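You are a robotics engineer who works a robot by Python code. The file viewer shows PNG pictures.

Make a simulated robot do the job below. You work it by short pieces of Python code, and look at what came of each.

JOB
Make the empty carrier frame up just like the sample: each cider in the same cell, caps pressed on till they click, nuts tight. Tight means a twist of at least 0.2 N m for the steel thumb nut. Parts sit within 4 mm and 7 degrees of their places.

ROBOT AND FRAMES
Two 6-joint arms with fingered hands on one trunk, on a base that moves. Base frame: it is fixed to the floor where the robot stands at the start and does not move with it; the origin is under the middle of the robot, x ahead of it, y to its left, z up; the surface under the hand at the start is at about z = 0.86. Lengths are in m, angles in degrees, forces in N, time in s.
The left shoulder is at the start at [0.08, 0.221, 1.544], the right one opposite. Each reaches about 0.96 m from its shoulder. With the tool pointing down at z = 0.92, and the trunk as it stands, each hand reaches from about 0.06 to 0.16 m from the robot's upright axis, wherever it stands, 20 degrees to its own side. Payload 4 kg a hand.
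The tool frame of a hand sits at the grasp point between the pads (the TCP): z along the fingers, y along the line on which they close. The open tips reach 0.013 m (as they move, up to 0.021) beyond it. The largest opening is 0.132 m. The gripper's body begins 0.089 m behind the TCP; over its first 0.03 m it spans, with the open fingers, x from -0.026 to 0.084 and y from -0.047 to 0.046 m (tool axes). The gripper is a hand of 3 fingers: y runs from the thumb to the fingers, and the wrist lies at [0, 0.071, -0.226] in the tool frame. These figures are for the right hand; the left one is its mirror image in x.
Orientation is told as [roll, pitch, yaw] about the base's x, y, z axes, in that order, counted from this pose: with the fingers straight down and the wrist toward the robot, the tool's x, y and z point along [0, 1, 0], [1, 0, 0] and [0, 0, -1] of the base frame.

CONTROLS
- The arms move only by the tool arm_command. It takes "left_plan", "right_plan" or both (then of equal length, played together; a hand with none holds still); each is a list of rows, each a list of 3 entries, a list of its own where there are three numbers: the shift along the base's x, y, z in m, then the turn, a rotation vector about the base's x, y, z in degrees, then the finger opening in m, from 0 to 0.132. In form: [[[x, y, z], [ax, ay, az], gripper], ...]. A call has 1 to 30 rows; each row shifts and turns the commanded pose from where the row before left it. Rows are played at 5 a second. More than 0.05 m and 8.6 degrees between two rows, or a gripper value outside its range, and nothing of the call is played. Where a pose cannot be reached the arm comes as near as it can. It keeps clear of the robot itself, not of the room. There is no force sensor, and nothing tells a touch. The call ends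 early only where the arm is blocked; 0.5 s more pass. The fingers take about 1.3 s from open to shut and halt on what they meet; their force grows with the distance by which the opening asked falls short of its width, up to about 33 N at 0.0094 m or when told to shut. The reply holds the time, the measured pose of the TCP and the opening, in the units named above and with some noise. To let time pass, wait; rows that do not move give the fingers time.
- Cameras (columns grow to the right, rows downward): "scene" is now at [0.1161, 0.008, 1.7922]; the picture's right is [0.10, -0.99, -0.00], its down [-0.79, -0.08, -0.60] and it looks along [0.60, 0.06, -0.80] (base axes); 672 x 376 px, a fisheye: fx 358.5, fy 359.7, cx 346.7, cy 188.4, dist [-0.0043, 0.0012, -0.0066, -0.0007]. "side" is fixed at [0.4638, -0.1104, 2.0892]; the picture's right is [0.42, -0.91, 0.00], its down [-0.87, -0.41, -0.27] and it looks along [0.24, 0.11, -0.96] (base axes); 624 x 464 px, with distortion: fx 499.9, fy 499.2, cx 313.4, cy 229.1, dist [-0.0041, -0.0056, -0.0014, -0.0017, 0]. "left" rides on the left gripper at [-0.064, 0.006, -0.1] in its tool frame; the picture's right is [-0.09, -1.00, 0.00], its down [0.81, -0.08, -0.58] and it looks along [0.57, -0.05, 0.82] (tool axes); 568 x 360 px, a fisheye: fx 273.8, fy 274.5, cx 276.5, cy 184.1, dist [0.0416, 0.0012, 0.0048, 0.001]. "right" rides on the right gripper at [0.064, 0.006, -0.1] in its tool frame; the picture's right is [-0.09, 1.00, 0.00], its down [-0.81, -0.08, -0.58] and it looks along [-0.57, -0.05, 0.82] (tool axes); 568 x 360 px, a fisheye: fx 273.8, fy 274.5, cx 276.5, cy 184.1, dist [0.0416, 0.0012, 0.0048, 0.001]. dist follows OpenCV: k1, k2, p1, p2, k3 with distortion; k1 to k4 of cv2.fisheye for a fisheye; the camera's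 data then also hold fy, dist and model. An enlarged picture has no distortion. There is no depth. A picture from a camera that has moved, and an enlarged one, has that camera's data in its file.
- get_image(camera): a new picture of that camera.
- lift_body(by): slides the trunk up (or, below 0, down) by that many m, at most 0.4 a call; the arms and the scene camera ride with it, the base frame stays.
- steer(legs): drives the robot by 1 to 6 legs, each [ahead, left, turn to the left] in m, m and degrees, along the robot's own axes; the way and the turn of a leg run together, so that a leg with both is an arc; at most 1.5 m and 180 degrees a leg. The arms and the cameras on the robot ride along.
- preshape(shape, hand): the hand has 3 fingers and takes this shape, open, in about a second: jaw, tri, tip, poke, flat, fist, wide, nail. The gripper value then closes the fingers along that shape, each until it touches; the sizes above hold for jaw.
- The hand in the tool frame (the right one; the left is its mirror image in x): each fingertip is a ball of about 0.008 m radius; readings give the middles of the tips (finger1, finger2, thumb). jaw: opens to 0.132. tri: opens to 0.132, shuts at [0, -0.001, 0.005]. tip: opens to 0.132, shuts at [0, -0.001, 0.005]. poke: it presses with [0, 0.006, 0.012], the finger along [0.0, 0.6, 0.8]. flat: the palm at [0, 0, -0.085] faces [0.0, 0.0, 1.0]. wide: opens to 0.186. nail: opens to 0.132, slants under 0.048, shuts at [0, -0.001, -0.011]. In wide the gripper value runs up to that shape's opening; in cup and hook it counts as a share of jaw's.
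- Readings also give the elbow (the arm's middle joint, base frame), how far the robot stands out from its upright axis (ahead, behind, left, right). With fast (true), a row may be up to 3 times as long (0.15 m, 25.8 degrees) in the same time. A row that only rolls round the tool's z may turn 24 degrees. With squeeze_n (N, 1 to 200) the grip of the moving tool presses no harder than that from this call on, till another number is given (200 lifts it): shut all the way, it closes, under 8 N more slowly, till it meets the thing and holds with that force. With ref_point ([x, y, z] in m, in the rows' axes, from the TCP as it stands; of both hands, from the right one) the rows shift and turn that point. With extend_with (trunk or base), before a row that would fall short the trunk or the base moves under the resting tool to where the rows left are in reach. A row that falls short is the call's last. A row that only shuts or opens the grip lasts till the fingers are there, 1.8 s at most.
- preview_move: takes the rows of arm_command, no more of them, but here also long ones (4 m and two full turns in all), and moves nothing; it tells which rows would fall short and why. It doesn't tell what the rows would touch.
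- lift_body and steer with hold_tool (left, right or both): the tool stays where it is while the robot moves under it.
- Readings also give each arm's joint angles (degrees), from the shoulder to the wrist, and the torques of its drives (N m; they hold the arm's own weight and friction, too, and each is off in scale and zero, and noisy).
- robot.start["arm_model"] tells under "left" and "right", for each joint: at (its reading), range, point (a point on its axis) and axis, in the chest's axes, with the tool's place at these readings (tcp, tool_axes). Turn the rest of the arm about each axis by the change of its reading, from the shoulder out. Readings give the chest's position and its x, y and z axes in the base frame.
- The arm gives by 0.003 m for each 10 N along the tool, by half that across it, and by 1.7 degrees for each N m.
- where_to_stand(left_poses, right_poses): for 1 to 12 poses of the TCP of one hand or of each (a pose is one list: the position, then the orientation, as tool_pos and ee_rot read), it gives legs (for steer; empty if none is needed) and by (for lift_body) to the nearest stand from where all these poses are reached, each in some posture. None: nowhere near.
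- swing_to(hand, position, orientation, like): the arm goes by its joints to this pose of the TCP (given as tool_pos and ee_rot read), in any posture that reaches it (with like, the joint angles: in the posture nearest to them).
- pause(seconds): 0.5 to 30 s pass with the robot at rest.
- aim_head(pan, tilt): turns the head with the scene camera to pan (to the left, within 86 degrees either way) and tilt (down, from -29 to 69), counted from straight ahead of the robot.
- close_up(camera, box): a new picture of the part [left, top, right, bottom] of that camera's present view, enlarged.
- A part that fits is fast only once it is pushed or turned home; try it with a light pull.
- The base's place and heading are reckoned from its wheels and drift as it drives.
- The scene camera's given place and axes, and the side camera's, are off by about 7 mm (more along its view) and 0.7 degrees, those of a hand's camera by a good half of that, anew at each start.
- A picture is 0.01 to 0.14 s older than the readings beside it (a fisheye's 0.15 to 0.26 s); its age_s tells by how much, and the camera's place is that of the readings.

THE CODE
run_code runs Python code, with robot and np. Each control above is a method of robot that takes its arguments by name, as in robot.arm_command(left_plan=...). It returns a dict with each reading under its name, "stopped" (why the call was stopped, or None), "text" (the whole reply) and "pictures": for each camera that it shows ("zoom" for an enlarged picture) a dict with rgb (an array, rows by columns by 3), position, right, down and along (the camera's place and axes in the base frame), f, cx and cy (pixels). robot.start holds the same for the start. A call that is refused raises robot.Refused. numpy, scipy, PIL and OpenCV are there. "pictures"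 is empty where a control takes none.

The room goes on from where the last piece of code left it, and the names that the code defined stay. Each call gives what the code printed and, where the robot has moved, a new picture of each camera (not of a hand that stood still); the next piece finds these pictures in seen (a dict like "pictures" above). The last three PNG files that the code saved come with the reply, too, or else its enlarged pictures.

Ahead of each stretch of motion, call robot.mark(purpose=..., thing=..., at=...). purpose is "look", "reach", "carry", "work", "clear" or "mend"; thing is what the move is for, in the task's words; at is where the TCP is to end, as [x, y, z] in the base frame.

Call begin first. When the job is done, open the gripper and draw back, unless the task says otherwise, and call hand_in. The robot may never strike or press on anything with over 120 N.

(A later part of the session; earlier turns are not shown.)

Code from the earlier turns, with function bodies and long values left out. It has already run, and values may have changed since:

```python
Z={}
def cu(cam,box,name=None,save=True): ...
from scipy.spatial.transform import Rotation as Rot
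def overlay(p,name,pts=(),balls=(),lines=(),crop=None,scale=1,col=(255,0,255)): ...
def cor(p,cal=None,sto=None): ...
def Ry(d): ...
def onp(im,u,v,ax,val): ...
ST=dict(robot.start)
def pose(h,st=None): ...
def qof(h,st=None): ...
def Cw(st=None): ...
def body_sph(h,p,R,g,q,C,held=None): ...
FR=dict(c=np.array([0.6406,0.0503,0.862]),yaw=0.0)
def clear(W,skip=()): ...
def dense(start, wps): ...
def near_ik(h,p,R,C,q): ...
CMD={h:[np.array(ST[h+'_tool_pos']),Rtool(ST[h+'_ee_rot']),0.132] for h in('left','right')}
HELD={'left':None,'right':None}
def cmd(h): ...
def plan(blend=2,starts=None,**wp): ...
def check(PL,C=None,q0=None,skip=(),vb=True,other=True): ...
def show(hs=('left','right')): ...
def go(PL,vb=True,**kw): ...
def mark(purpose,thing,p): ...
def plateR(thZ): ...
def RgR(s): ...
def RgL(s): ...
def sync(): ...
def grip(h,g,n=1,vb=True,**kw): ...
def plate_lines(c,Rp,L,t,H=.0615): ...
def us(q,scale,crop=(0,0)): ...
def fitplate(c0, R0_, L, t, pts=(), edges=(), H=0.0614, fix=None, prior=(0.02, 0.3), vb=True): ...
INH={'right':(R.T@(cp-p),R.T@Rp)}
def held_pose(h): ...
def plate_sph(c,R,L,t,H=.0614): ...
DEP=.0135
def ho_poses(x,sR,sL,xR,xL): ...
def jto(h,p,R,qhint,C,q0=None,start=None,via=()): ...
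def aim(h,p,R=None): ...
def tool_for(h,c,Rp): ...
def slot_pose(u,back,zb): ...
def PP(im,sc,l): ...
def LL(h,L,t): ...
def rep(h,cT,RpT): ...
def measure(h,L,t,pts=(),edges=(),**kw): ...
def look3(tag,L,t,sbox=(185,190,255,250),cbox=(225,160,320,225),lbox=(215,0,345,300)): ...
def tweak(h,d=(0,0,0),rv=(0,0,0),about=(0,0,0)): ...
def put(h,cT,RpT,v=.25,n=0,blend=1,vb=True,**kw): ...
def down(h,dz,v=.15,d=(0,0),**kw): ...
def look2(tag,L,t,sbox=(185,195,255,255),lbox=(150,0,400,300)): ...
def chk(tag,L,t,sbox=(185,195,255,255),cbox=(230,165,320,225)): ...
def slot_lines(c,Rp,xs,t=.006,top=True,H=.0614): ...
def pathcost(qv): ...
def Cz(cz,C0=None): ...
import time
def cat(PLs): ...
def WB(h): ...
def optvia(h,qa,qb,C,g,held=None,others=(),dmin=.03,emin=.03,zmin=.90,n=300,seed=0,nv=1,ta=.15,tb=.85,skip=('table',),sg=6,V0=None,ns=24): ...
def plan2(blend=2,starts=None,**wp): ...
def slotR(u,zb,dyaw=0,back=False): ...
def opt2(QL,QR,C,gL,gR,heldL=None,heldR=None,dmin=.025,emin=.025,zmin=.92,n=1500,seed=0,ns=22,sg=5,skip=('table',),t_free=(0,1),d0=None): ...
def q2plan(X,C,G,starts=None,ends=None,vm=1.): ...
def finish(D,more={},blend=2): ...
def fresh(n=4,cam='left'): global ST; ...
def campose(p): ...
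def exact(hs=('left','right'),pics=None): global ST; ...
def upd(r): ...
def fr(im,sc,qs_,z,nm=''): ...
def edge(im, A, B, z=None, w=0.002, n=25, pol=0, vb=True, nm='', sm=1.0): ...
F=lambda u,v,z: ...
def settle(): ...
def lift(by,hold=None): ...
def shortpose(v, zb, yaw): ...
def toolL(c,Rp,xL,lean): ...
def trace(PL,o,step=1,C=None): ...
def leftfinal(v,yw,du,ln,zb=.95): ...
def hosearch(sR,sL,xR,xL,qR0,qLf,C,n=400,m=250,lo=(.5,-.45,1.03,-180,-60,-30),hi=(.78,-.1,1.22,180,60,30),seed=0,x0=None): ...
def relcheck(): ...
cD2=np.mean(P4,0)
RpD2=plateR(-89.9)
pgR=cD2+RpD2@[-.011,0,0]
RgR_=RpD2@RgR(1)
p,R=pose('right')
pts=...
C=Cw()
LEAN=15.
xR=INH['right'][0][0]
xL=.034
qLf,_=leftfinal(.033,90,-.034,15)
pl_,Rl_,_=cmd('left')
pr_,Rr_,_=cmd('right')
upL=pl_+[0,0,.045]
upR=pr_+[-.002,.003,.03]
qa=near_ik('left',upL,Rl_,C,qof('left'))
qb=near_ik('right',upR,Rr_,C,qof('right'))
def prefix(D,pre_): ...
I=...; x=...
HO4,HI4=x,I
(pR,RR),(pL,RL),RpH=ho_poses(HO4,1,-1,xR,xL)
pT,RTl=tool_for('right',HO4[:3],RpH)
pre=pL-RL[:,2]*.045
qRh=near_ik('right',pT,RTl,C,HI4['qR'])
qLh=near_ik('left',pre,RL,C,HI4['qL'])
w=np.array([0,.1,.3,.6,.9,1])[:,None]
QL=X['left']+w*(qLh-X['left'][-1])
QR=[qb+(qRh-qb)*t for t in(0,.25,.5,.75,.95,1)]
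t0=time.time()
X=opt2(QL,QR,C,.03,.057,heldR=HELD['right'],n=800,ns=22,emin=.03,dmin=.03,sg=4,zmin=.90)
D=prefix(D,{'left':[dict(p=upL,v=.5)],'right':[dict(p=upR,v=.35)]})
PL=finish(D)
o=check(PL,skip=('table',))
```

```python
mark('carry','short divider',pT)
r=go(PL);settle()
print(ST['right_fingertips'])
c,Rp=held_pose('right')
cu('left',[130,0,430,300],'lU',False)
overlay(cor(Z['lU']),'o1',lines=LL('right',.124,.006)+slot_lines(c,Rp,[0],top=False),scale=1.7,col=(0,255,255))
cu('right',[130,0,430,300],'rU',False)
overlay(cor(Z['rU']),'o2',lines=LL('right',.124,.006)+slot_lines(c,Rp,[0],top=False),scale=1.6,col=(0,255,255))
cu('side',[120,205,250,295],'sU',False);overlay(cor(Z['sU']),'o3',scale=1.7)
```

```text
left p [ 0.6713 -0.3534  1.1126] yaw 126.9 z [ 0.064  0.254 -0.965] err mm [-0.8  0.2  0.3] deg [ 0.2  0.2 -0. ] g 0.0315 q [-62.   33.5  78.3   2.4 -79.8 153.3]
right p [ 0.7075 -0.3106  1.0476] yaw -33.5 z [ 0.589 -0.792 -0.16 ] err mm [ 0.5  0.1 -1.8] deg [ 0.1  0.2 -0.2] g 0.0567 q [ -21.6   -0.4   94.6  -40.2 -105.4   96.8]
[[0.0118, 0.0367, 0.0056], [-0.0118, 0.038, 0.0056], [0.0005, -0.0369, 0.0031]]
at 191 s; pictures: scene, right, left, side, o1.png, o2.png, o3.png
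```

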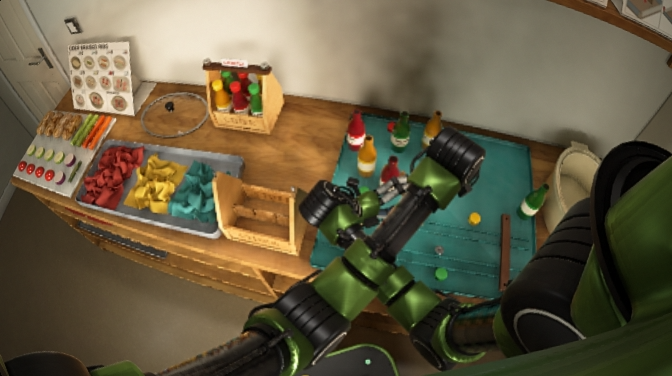

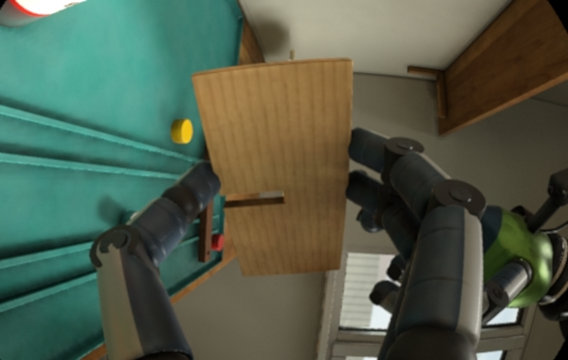

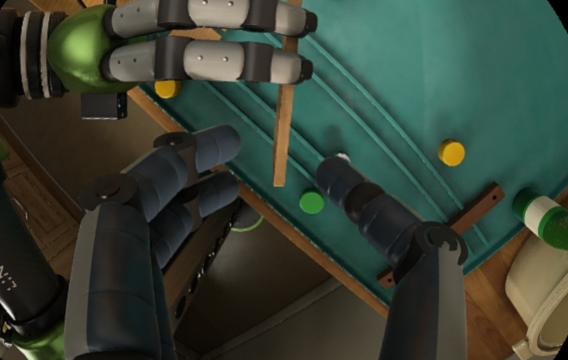

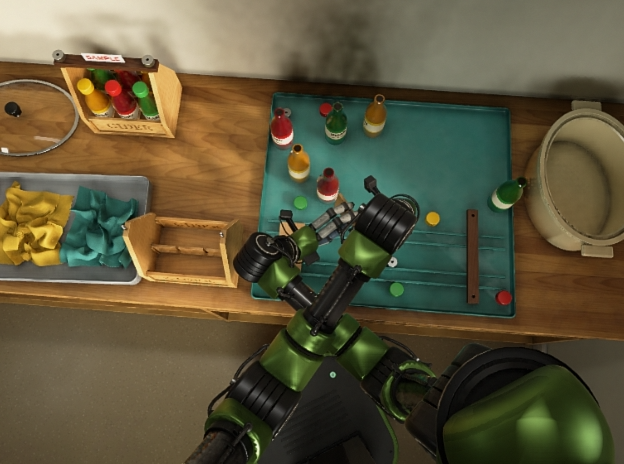

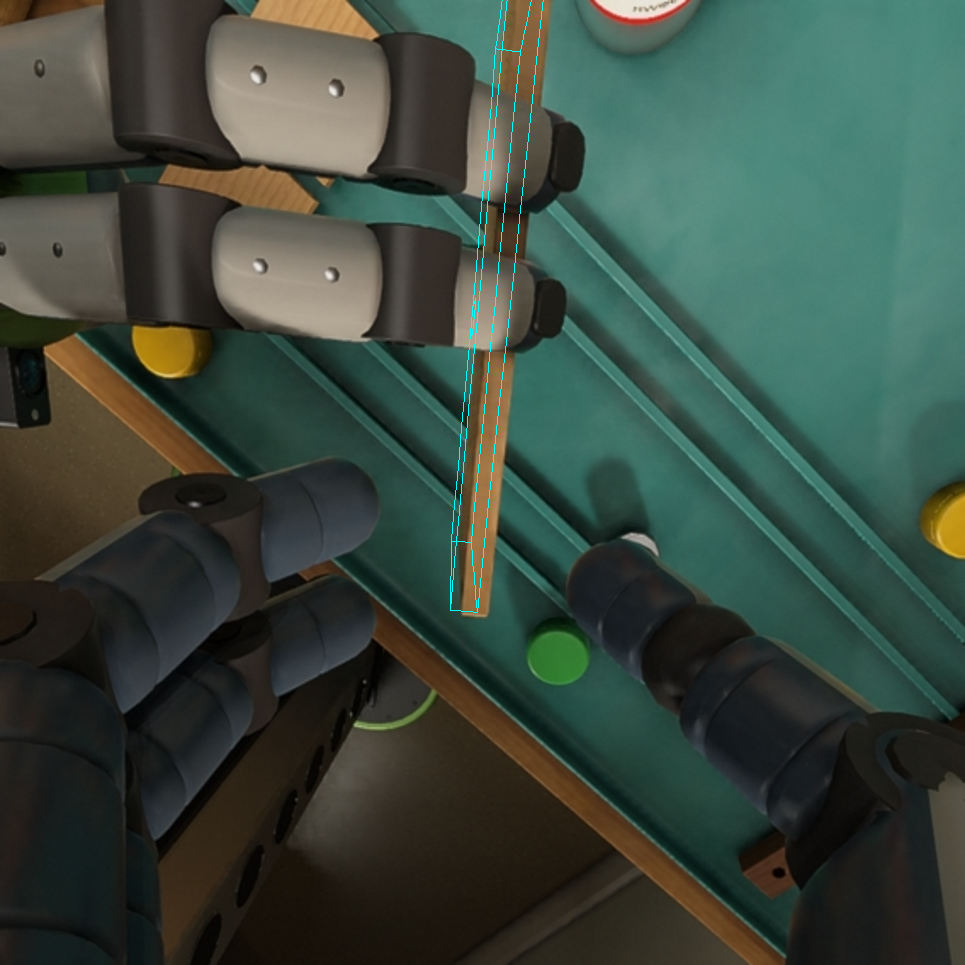

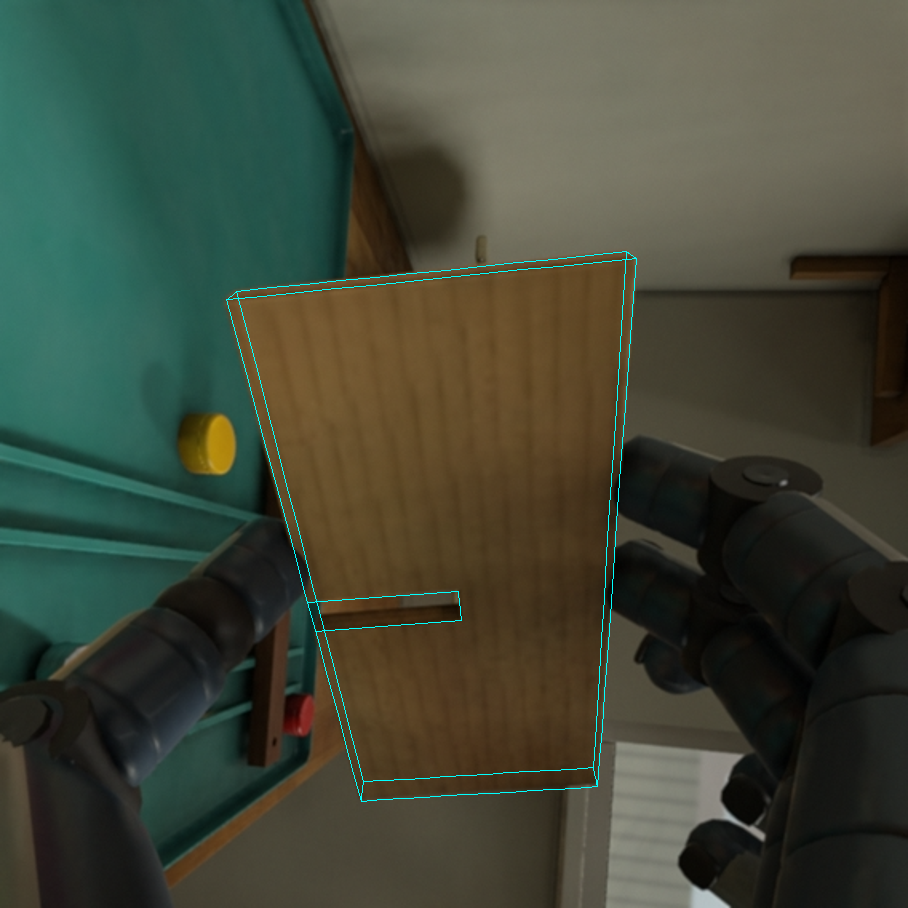

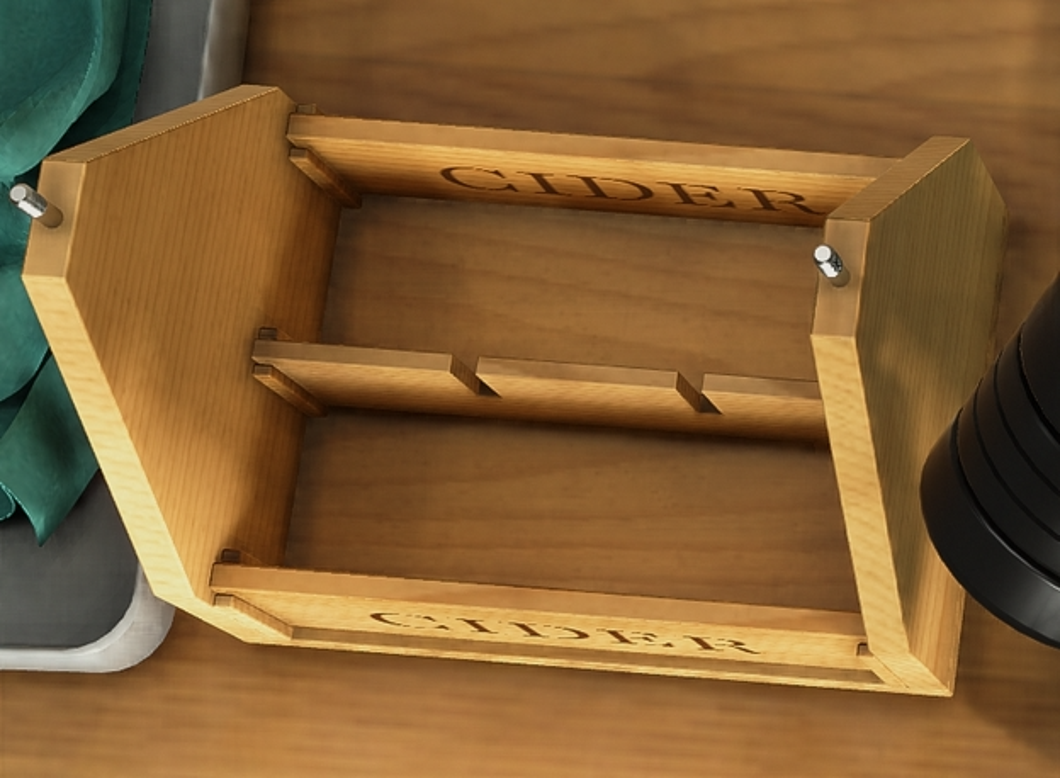

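```python
pts=PP('lU',1.7,[((463,614),(1,-1,1)),((488,617),(1,1,1))])+PP('rU',1.6,[((228,300),(-1,-1,-1)),((636,257),(-1,-1,1)),((361,801),(1,-1,-1)),((597,786),(1,-1,1))])
edges=PP('lU',1.7,[((550,2),(None,1,1)),((515,360),(None,1,1)),((484,360),(None,-1,1))])
c,Rp=fitplate(*held_pose('right'),.124,.006,pts=pts[:2],edges=edges,prior=(.003,.02),H=.0618)
print(pose('left')[1].T@(c-held_pose('right')[0]),np.degrees(Rot.from_matrix(held_pose('right')[1].T@Rp).as_rotvec()))
pL=c+Rp@[xL,0,.0307-DEP];RL=Rp@Ry(LEAN)@RgL(-1)
pl_,Rl_=pose('left')
print('left to go (tool)',Rl_.T@(pL-pl_),np.degrees(Rot.from_matrix(Rl_.T@RL).as_rotvec()))
a=aim('left',pL,RL);mid=aim('left',pL-RL[:,2]*.028,RL)
PL=plan(blend=1.5,left=[dict(**mid,v=.4),dict(**a,v=.3)])
CMD['right'][2]=.057;o=check(PL);CMD['right'][2]=0
if o['aa'][0]>.004:
    mark('reach','short divider',pL)
    r=go(PL)
    p,R=pose('left');print('off',R.T@(pL-p))
    r=grip('left',0,squeeze_n=15)
    p,R=pose('left');INH['left']=(R.T@(c-p),R.T@Rp);print(INH['left'][0])
    cu('right',[130,0,430,300],'rF',False)
    overlay(cor(Z['rF']),'o2',lines=LL('right',.124,.006),scale=1.6,col=(0,255,255))
```

```text
res mm [ 0.   0.2 -0.1 -0.  -0.2  0.1 -0.1  0.1  0. ] sd [1.12 0.7  2.55 1.12 1.13 0.2 ]
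[ 0.0009 -0.0019  0.0001] [-0.0888  0.0512  0.7251]
left to go (tool) [ 0.0001 -0.0037  0.0473] [-0.0489 -0.1154 -0.3959]
left rows 5 margin (19.1, 0.5, 'j5') clear (0.1391, 'bR1', 15, 5.0) maxstep 2 q [-60.  32.  73.   3. -73. 152.]
arm-arm [ 0.0081 12.     11.      5.    ]
left p [ 0.677  -0.3444  1.0683] yaw 127.0 z [ 0.064  0.253 -0.965] err mm [-0.2  0.3  2.2] deg [ 0.1  0.4 -0.3] g 0.0315 q [-60.9  32.1  73.2   3.1 -73.3 152. ]
off [ 0.001  -0.      0.0016]
left p [ 0.6768 -0.3441  1.0679] yaw 127.0 z [ 0.064  0.254 -0.965] err mm [-0.4  0.6  1.8] deg [ 0.2  0.4 -0.3] g 0.0014 q [-60.9  32.   73.2   3.1 -73.3 152. ]
  tips [[-0.012, 0.01, 0.0048], [0.0121, 0.0083, 0.0051], [0.0005, -0.0081, 0.0038]]
[-0.0275 -0.0001  0.0265]
at 194 s; pictures: scene, left, side, o2.png
```

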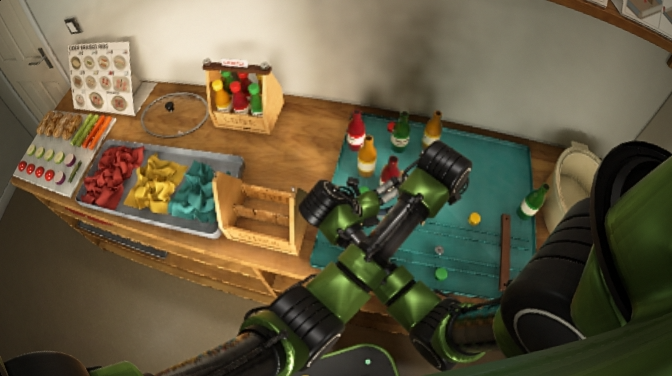

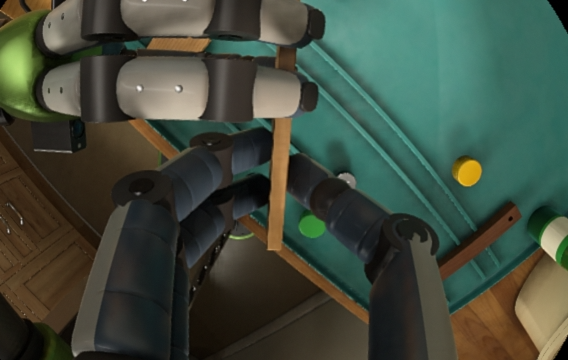

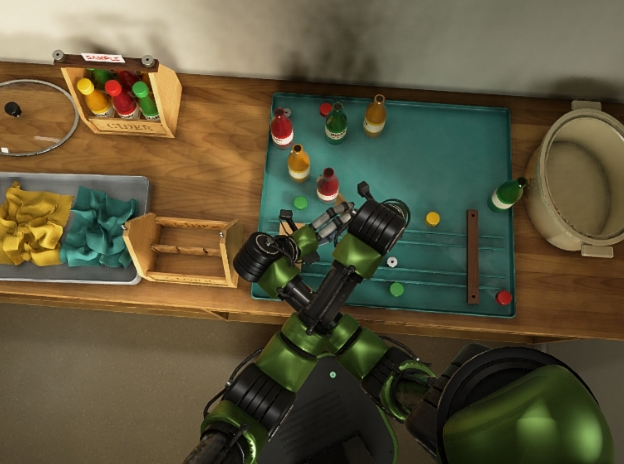

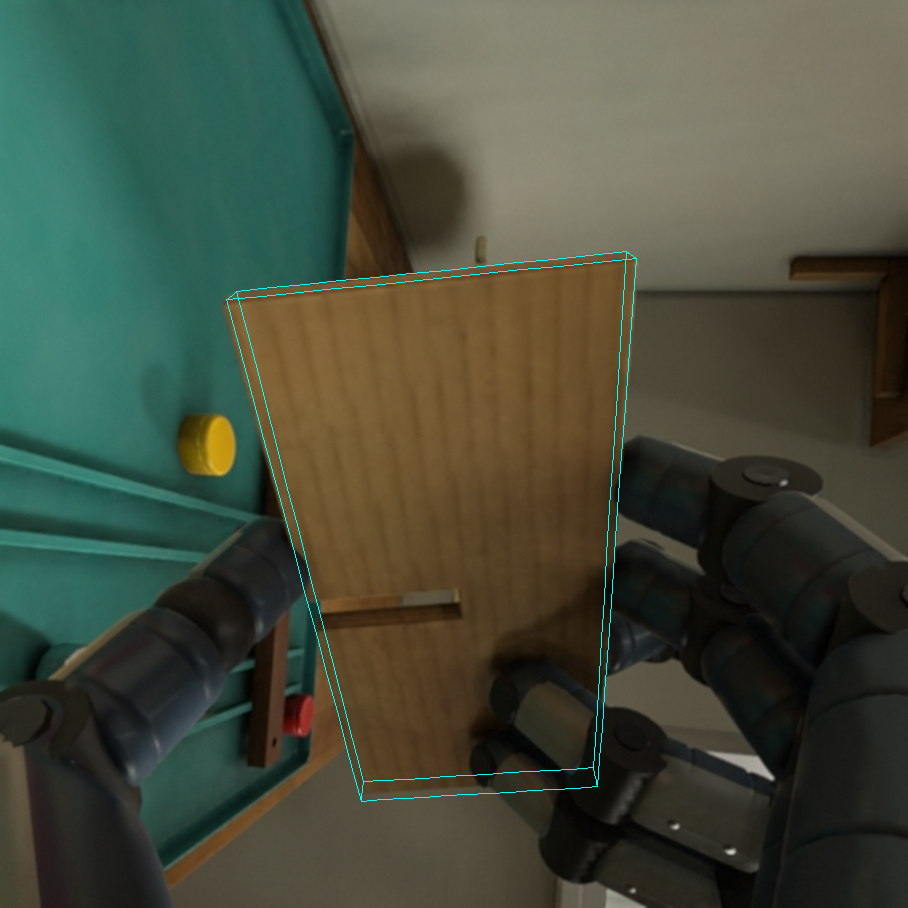

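```python
cu('side',[165,235,215,272],'sV',False);overlay(cor(Z['sV']),'o3',scale=1.7)
cu('side',[140,210,245,290],'sW',False)
zt=.9364
edge('sW',F(.063,-.06,zt),F(.063,.08,zt),w=.002,nm='back slat inner')
edge('sW',F(.071,-.06,zt),F(.071,.08,zt),w=.002,nm='back slat outer')
edge('sW',F(-.063,-.08,zt),F(-.063,.08,zt),w=.002,nm='front slat inner')
edge('sW',F(.002,-.025,zt),F(.002,.025,zt),w=.002,nm='div back')
edge('sW',F(.002,.042,zt),F(.002,.085,zt),w=.002,nm='div back')
edge('sW',F(.002,-.07,zt),F(.002,-.04,zt),w=.002,nm='div back')
pc_,Rc_,_=cmd('right')
back=pc_-Rc_[:,2]*.03
mark('clear','short divider',back)
r=grip('right',.076,squeeze_n=200,vb=False)
HELD['right']=None;HELD['left']=plate_sph(*INH['left'],.124,.006)
PL=plan(blend=1,right=[dict(p=back,v=.45)])
o=check(PL)
r=go(PL);settle()
print(ST['left_fingertips'],ST['left_grip_width'])
c,Rp=held_pose('left')
cu('left',[215,0,345,280],'lG',False)
overlay(cor(Z['lG']),'o1',lines=LL('left',.124,.006),scale=1.7,col=(0,255,255))
cu('right',[150,20,410,280],'rG',False)
overlay(cor(Z['rG']),'o2',lines=LL('left',.124,.006)+slot_lines(c,Rp,[0],top=False),scale=1.6,col=(0,255,255))
```

```text
back slat inner sW ends [ 0.0641 -0.06  ] [0.0638 0.08  ] dir 90.10 rms mm 0.03 19
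back slat outer sW ends [ 0.0705 -0.06  ] [0.0704 0.08  ] dir 90.04 rms mm 0.05 25
front slat inner sW ends [-0.0644 -0.08  ] [-0.0643  0.08  ] dir 89.99 rms mm 0.05 25
div back sW ends [ 0.0017 -0.025 ] [0.0017 0.025 ] dir 90.09 rms mm 0.05 25
div back sW ends [0.0018 0.042 ] [0.0019 0.085 ] dir 89.76 rms mm 0.04 22
div back sW ends [ 0.0016 -0.07  ] [ 0.0017 -0.04  ] dir 89.64 rms mm 0.06 24
right rows 3 margin (6.0, 3.0, 'j4') clear (0.0564, 'wallR', 28, 2.0) maxstep 2 q [ -26.    1.   94.  -40. -109.   99.]
arm-arm [ 0.0052 42.     23.      0.    ]
right p [ 0.6909 -0.2881  1.0524] yaw -33.3 z [ 0.591 -0.791 -0.158] err mm [ 1.7 -1.2 -1.7] deg [ 0.   0.1 -0.2] g 0.0752 q [ -25.7    0.9   94.   -39.7 -108.5   99.6]
[[-0.012, 0.01, 0.0048], [0.0121, 0.0083, 0.0051], [0.0005, -0.0081, 0.0038]] 0.0013
at 197 s; pictures: scene, right, side, o3.png, o1.png, o2.png
```

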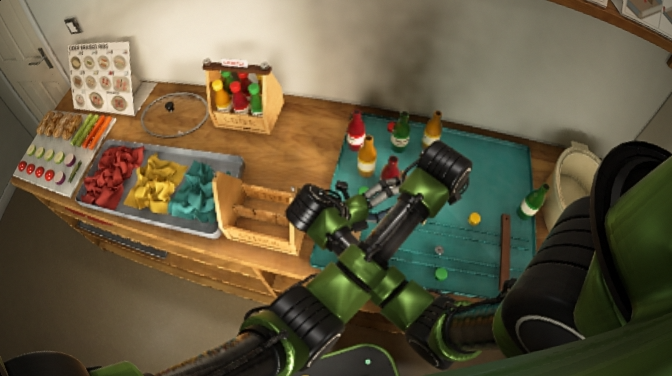

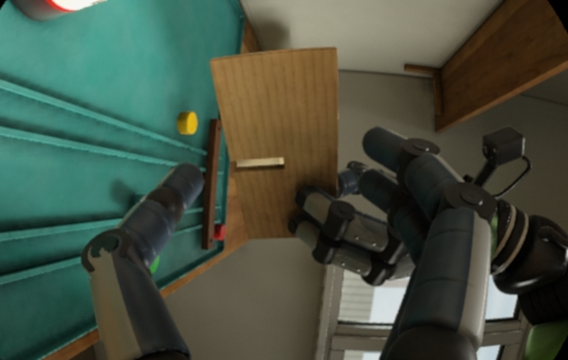

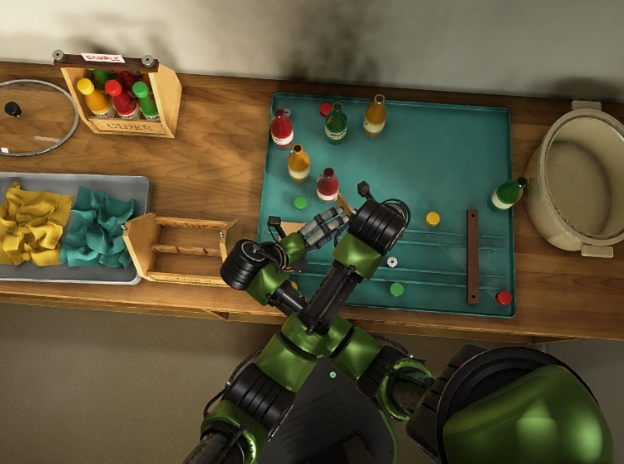

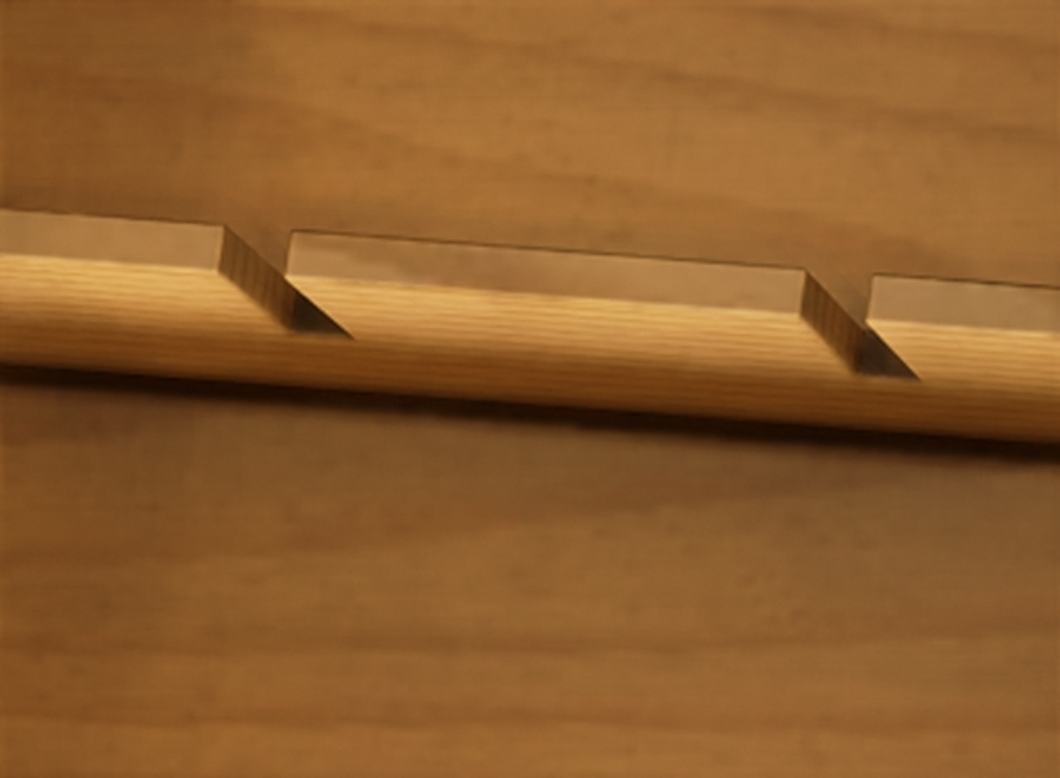

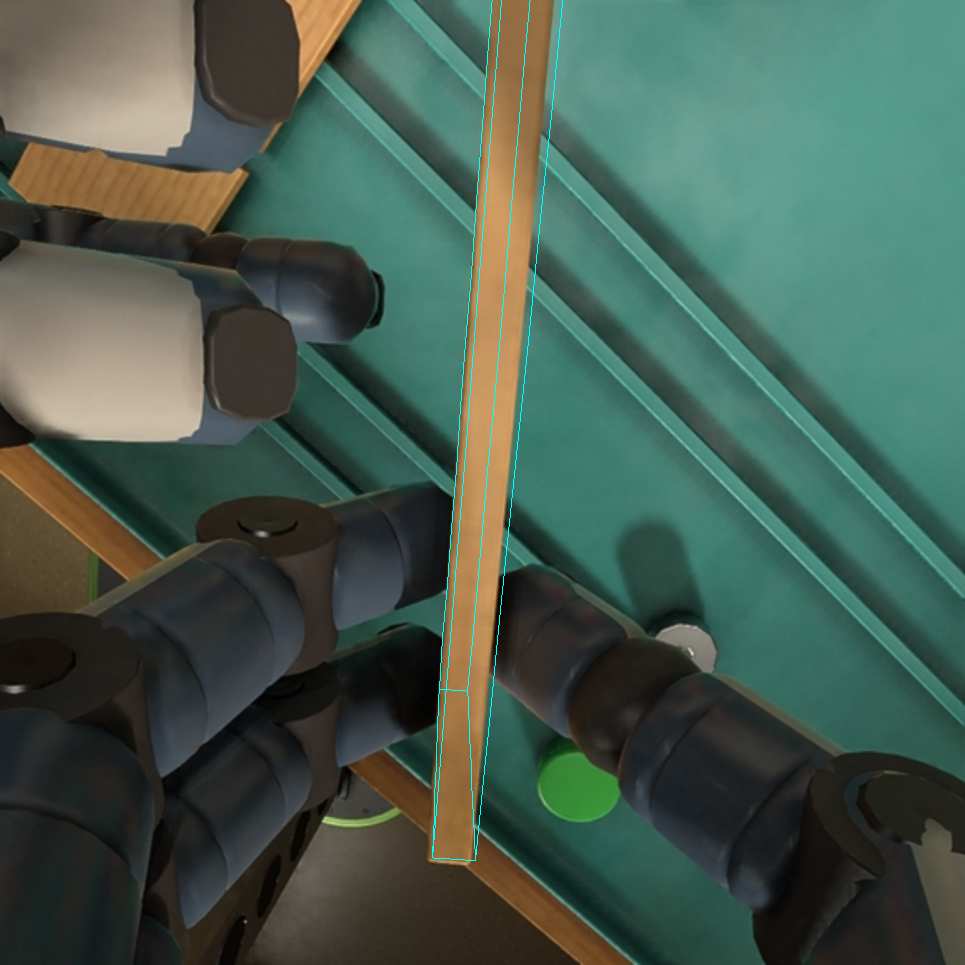

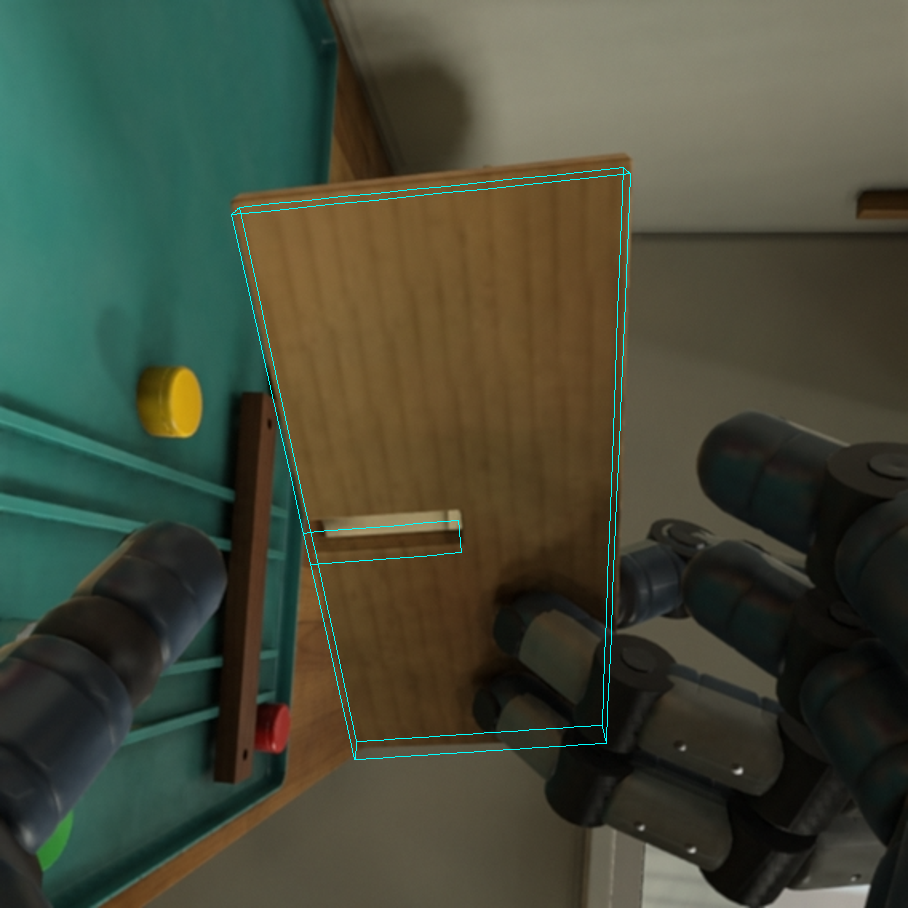

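```python
SL=[(onp('sV',*us(q,1.7),2,.9364)-FR['c']).round(4) for q in((224,225),(292,230),(805,269),(873,274))];print(SL)
VL=(SL[0][1]+SL[1][1])/2;VR=(SL[2][1]+SL[3][1])/2
pts=PP('lG',1.7,[((430,861),(1,-1,1)),((470,865),(1,1,1))]);edges=PP('lG',1.7,[((491,2),(None,-1,1)),((553,2),(None,1,1))])
c,Rp=measure('left',.124,.006,pts=pts,edges=edges,prior=(.002,.01),H=.0618)
def shortT(v,zb,yaw,u=-.001):
    c,Rp=shortpose(v,zb,yaw);return c+[u,0,.0002],Rp
sync();C=Cw()
pA,RA=tool_for('left',*shortT(VL-.008,1.02,90,u=-.02));qA=near_ik('left',pA,RA,C,qLf);print(pA,qA,clear(body_sph('left',pA,RA,0,qA,C,HELD['left'])))
pC,RC=tool_for('left',*shortT(VL,.946,90));print(near_ik('left',pC,RC,C,qLf))
cD1=np.array([.675,-.1796,.8757]);RpD1=plateR(90)
pgR=cD1+RpD1@[.011,0,0];pgR[2]=.8802;RgR_=RpD1@RgR(-1)
pRa=pgR+[0,-.005,.06];qRa=near_ik('right',pRa,RgR_,C,np.array([5,5,85,40,-80,110.]));print(qRa,clear(body_sph('right',pRa,RgR_,.08,qRa,C)))
a,b=qof('left'),qA;QL=[a+(b-a)*t+np.array([0,16,-4,0,-10,0])*w for t,w in((0,0),(.03,.8),(.15,1.2),(.4,1.3),(.75,.9),(1,0))]
a,b=qof('right'),qRa;QR=[a+(b-a)*t+np.array([0,-12,6,0,4,0])*w for t,w in((0,0),(.05,.7),(.3,1.1),(.6,1),(.85,.5),(1,0))]
t0=time.time();X=opt2(QL,QR,C,0.004,.076,heldL=HELD['left'],n=1100,ns=22,emin=.028,dmin=.028,sg=5,zmin=.92);print(time.time()-t0)
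D=q2plan(X,C,{'left':(0,0),'right':(.076,.08)},ends={'left':(pA,RA),'right':(pRa,RgR_)},vm=.85)
PL=finish(D,{'left':[dict(p=pC+[0,0,.02],R=RC,v=.45),dict(p=pC,R=RC,v=.3)],'right':[dict(p=pgR+[0,0,.028],v=.4)]});o=check(PL);trace(PL,o)
```

```text
[array([0.0018, 0.0369, 0.0739]), array([0.0019, 0.0291, 0.0739]), array([ 0.0018, -0.0291,  0.0739]), array([ 0.0019, -0.0368,  0.0739])]
res mm [ 0.1  0.2 -0.1 -0.  -0.2  0.1 -0.1  0. ] sd [1.05 0.63 1.51 0.56 0.57 0.17]
in hand [-0.0269  0.0007  0.0264] turned by [0.06 0.03 0.25]
[0.5869 0.0755 1.0695] [  -3.7415   13.4822  100.0283   46.3312 -114.151    76.5664] (0.04703050985756181, 'wallL', 12)
[  -3.9302   14.4547   86.1182   43.0873 -104.806    67.058 ]
[  1.7678  -0.1969  96.5834  35.176  -77.1596 116.8937] (0.05005953048289813, 'wallR', 19)
cost 43.1 (0.03, np.float64(1.025), np.float64(14.6)) (0.059, np.float64(0.93), np.float64(12.4)) d [ 11.  16.  23.  51.  72.  81.  83.  77.  62.  50.  39.  31.  33.  52.  65.  77. 101. 116. 133. 149. 168. 187.]
65.40118551254272
left rows 23 margin (1.9, 17.0, 'j4') clear (0.0103, 'divL', 42, 23.0) maxstep 7 q [  -4.   14.   86.   43. -105.   67.]
right rows 23 margin (6.6, 0.5, 'j4') clear (0.0312, 'table', 7, 21.0) maxstep 6 q [  1.   0.  91.  36. -72. 114.]
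arm-arm [ 0.0051 13.     15.      1.    ]
0 ('l', [0.677, -0.345, 1.066], '60 bR1', 1.013) ('r', [0.689, -0.287, 1.054], '57 wallR', 0.984) [ 0.01 12.   15.  ]
1 ('l', [0.68, -0.343, 1.076], '58 bR1', 1.023) ('r', [0.686, -0.285, 1.05], '59 wallR', 0.98) [ 0.005 13.    15.   ]
2 ('l', [0.689, -0.338, 1.103], '54 bR1', 1.049) ('r', [0.677, -0.282, 1.037], '67 wallR', 0.968) [ 0.021 15.    15.   ]
3 ('l', [0.7, -0.326, 1.138], '66 bR1', 1.084) ('r', [0.666, -0.279, 1.017], '72 wallR', 0.952) [ 0.032 46.     7.   ]
4 ('l', [0.712, -0.308, 1.163], '83 bR1', 1.108) ('r', [0.657, -0.273, 0.998], '71 wallR', 0.938) [ 0.066 50.     5.   ]
5 ('l', [0.724, -0.287, 1.175], '91 bR1', 1.118) ('r', [0.654, -0.267, 0.986], '71 wallR', 0.932) [ 0.079 52.     3.   ]
6 ('l', [0.735, -0.265, 1.177], '96 bR1', 1.119) ('r', [0.656, -0.263, 0.981], '75 wallR', 0.932) [ 0.07 65.   28.  ]
7 ('l', [0.743, -0.238, 1.176], '97 bY1', 1.116) ('r', [0.658, -0.26, 0.979], '82 wallR', 0.932) [ 0.05 65.   28.  ]
8 ('l', [0.744, -0.204, 1.17], '92 bY1', 1.11) ('r', [0.659, -0.261, 0.977], '93 wallR', 0.934) [ 0.036 65.    28.   ]
9 ('l', [0.739, -0.168, 1.158], '95 bY1', 1.1) ('r', [0.66, -0.263, 0.975], '102 wallR', 0.935) [ 0.026 52.    29.   ]
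10 ('l', [0.732, -0.131, 1.146], '85 wallR', 1.088) ('r', [0.661, -0.261, 0.971], '108 wallR', 0.934) [ 0.047 52.    31.   ]
11 ('l', [0.726, -0.094, 1.136], '51 wallR', 1.077) ('r', [0.664, -0.255, 0.967], '105 bR1', 0.933) [ 0.06 32.   28.  ]
12 ('l', [0.719, -0.056, 1.128], '29 wallR', 1.068) ('r', [0.669, -0.245, 0.963], '99 bR1', 0.932) [ 0.076 19.    31.   ]
13 ('l', [0.708, -0.02, 1.119], '31 wallR', 1.059) ('r', [0.674, -0.234, 0.96], '93 bR1', 0.933) [ 0.101 19.    25.   ]
14 ('l', [0.691, 0.013, 1.108], '47 wallR', 1.048) ('r', [0.678, -0.222, 0.957], '82 wallR', 0.933) [ 0.119 19.    25.   ]
15 ('l', [0.667, 0.04, 1.096], '40 wallR', 1.038) ('r', [0.681, -0.211, 0.953], '72 wallR', 0.932) [ 0.137 19.    33.   ]
16 ('l', [0.636, 0.059, 1.084], '50 wallR', 1.029) ('r', [0.684, -0.2, 0.948], '63 wallR', 0.931) [ 0.157 19.    33.   ]
17 ('l', [0.605, 0.071, 1.072], '43 wallL', 1.021) ('r', [0.685, -0.19, 0.941], '54 wallR', 0.927) [ 0.177 19.    33.   ]
18 ('l', [0.593, 0.077, 1.057], '39 wallL', 1.008) ('r', [0.686, -0.183, 0.929], '49 wallR', 0.916) [ 0.186 34.    19.   ]
19 ('l', [0.598, 0.08, 1.039], '29 wallL', 0.99) ('r', [0.686, -0.181, 0.915], '46 wallR', 0.903) [ 0.184 19.    33.   ]
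20 ('l', [0.603, 0.082, 1.021], '20 wallL', 0.972) ('r', [0.686, -0.18, 0.909], '45 wallR', 0.896) [ 0.181 19.    33.   ]
21 ('l', [0.606, 0.083, 1.006], '16 wallL', 0.957) ('r', [0.686, -0.18, 0.908], '45 wallR', 0.896) [ 0.175 19.    18.   ]
22 ('l', [0.606, 0.084, 0.998], '12 divL', 0.948) ('r', [0.686, -0.18, 0.908], '45 wallR', 0.896) [ 0.172 19.    19.   ]
23 ('l', [0.606, 0.084, 0.996], '10 divL', 0.946) ('r', [0.686, -0.18, 0.908], '45 wallR', 0.896) [ 0.171 19.    19.   ]
at 197 s; pictures: none, as the robot has not moved
```

```python
pA,RA=tool_for('left',*shortT(VL-.008,.995,90,u=-.008));X['left'][-1]=near_ik('left',pA,RA,C,qLf)
D=q2plan(X,C,{'left':(0,0),'right':(.076,.08)},ends={'left':(pA,RA),'right':(pRa,RgR_)},vm=.85)
D['left']=np.vstack([np.repeat(D['left'][:1],7,0),D['left']])
PL=finish(D,{'left':[dict(p=pC+[0,0,.02],R=RC,v=.4),dict(p=pC,R=RC,v=.3)],'right':[dict(p=pgR+[0,0,.028],v=.4)]});o=check(PL)
W_=[clear(body_sph('left',*a,o['left']['qs'][2*i],C,HELD['left']))[0] for i,a in enumerate(PL['left'])];print(np.round(W_,3))
if o['aa'][0]>.008 and o['left']['mg'][0]>4 and min(W_[:19])>.022:
    mark('carry','short divider',pC)
    r=go(PL);settle();show()
    c,Rp=held_pose('left')
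    cu('left',[200,0,370,280],'lH',False);overlay(cor(Z['lH']),'o1',lines=LL('left',.124,.006),scale=1.7,col=(0,255,255))
    cu('side',[140,205,225,290],'sH',False);overlay(cor(Z['sH']),'o2',lines=LL('left',.124,.006),scale=1.6,col=(0,255,255))
    cu('scene',[215,170,300,255],'cH',False);overlay(cor(Z['cH']),'o3',lines=LL('left',.124,.006)+slot_lines(c,Rp,[0],top=False,t=-.006),scale=1.5,col=(0,255,255))
```

```text
left rows 23 margin (4.9, 18.0, 'j4') clear (0.0103, 'divL', 42, 23.0) maxstep 7 q [  -4.   14.   86.   43. -105.   67.]
right rows 23 margin (6.6, 0.5, 'j4') clear (0.0312, 'table', 7, 21.0) maxstep 6 q [  1.   0.  91.  36. -72. 114.]
arm-arm [ 0.0048 13.     15.      1.5   ]
[0.06  0.06  0.057 0.054 0.068 0.084 0.092 0.096 0.096 0.092 0.095 0.083 0.049 0.028 0.031 0.047 0.039 0.047 0.033 0.026 0.019 0.016 0.012 0.01 ]
at 197 s; pictures: none, as the robot has not moved
```

```python
def bump(d,vec,i0,i1,i2):
    d=d.copy();w=np.interp(np.arange(len(d)),[i0,i1,i2],[0,1,0]);d[:,:3]+=np.outer(w,vec);return d
Xp=held_pose('left')[1][:,0]
D2=dict(D);D2['right']=bump(D['right'],-Xp*.012,0,10,36)
PL=finish(D2,{'left':[dict(p=pC+[0,0,.02],R=RC,v=.4),dict(p=pC,R=RC,v=.3)],'right':[dict(p=pgR+[0,0,.028],v=.4)]});o=check(PL)
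if o['aa'][0]>.008 and o['left']['mg'][0]>4 and o['right']['mg'][0]>3:
    mark('carry','short divider',pC)
    r=go(PL);settle();show()
    c,Rp=held_pose('left')
    cu('left',[200,0,370,280],'lH',False);overlay(cor(Z['lH']),'o1',lines=LL('left',.124,.006),scale=1.7,col=(0,255,255))
    cu('side',[140,205,225,290],'sH',False);overlay(cor(Z['sH']),'o2',lines=LL('left',.124,.006),scale=1.6,col=(0,255,255))
    cu('scene',[215,170,300,255],'cH',False);overlay(cor(Z['cH']),'o3',lines=LL('left',.124,.006)+slot_lines(c,Rp,[0],top=False,t=-.006),scale=1.5,col=(0,255,255))
```

```text
left rows 23 margin (4.9, 18.0, 'j4') clear (0.0103, 'divL', 42, 23.0) maxstep 7 q [  -4.   14.   86.   43. -105.   67.]
right rows 23 margin (6.7, 0.5, 'j4') clear (0.0312, 'table', 7, 21.0) maxstep 6 q [  1.   0.  91.  36. -72. 114.]
arm-arm [ 0.0089 13.     15.      1.5   ]
left p [0.6039 0.0856 0.9984] yaw 89.3 z [ 0.251  0.006 -0.968] err mm [-2.   2.1  2.9] deg [ 0.4  0.4 -0. ] g 0.0013 q [  -4.    14.3   87.    42.6 -105.4   67.6]
right p [ 0.6853 -0.1782  0.9076] yaw -89.9 z [-0.002 -0.002 -1.   ] err mm [-0.7  1.4 -0.6] deg [-0.1  0.1  0.1] g 0.0793 q [  1.2   0.6  90.2  35.9 -72.3 113.9]
left p [0.604  0.0857 0.9986] yaw 89.3 z [ 0.251  0.007 -0.968] err mm [-1.9  2.1  3.1] deg [ 0.4  0.4 -0. ] g 0.0013 q [  -4.    14.3   87.    42.6 -105.4   67.6]
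right p [ 0.6855 -0.1782  0.9077] yaw -90.0 z [-0.002 -0.002 -1.   ] err mm [-0.5  1.4 -0.5] deg [-0.1  0.1  0. ] g 0.0793 q [  1.2   0.6  90.2  35.9 -72.3 113.9]
at 202 s; pictures: scene, right, left, side, o1.png, o2.png, o3.png
```

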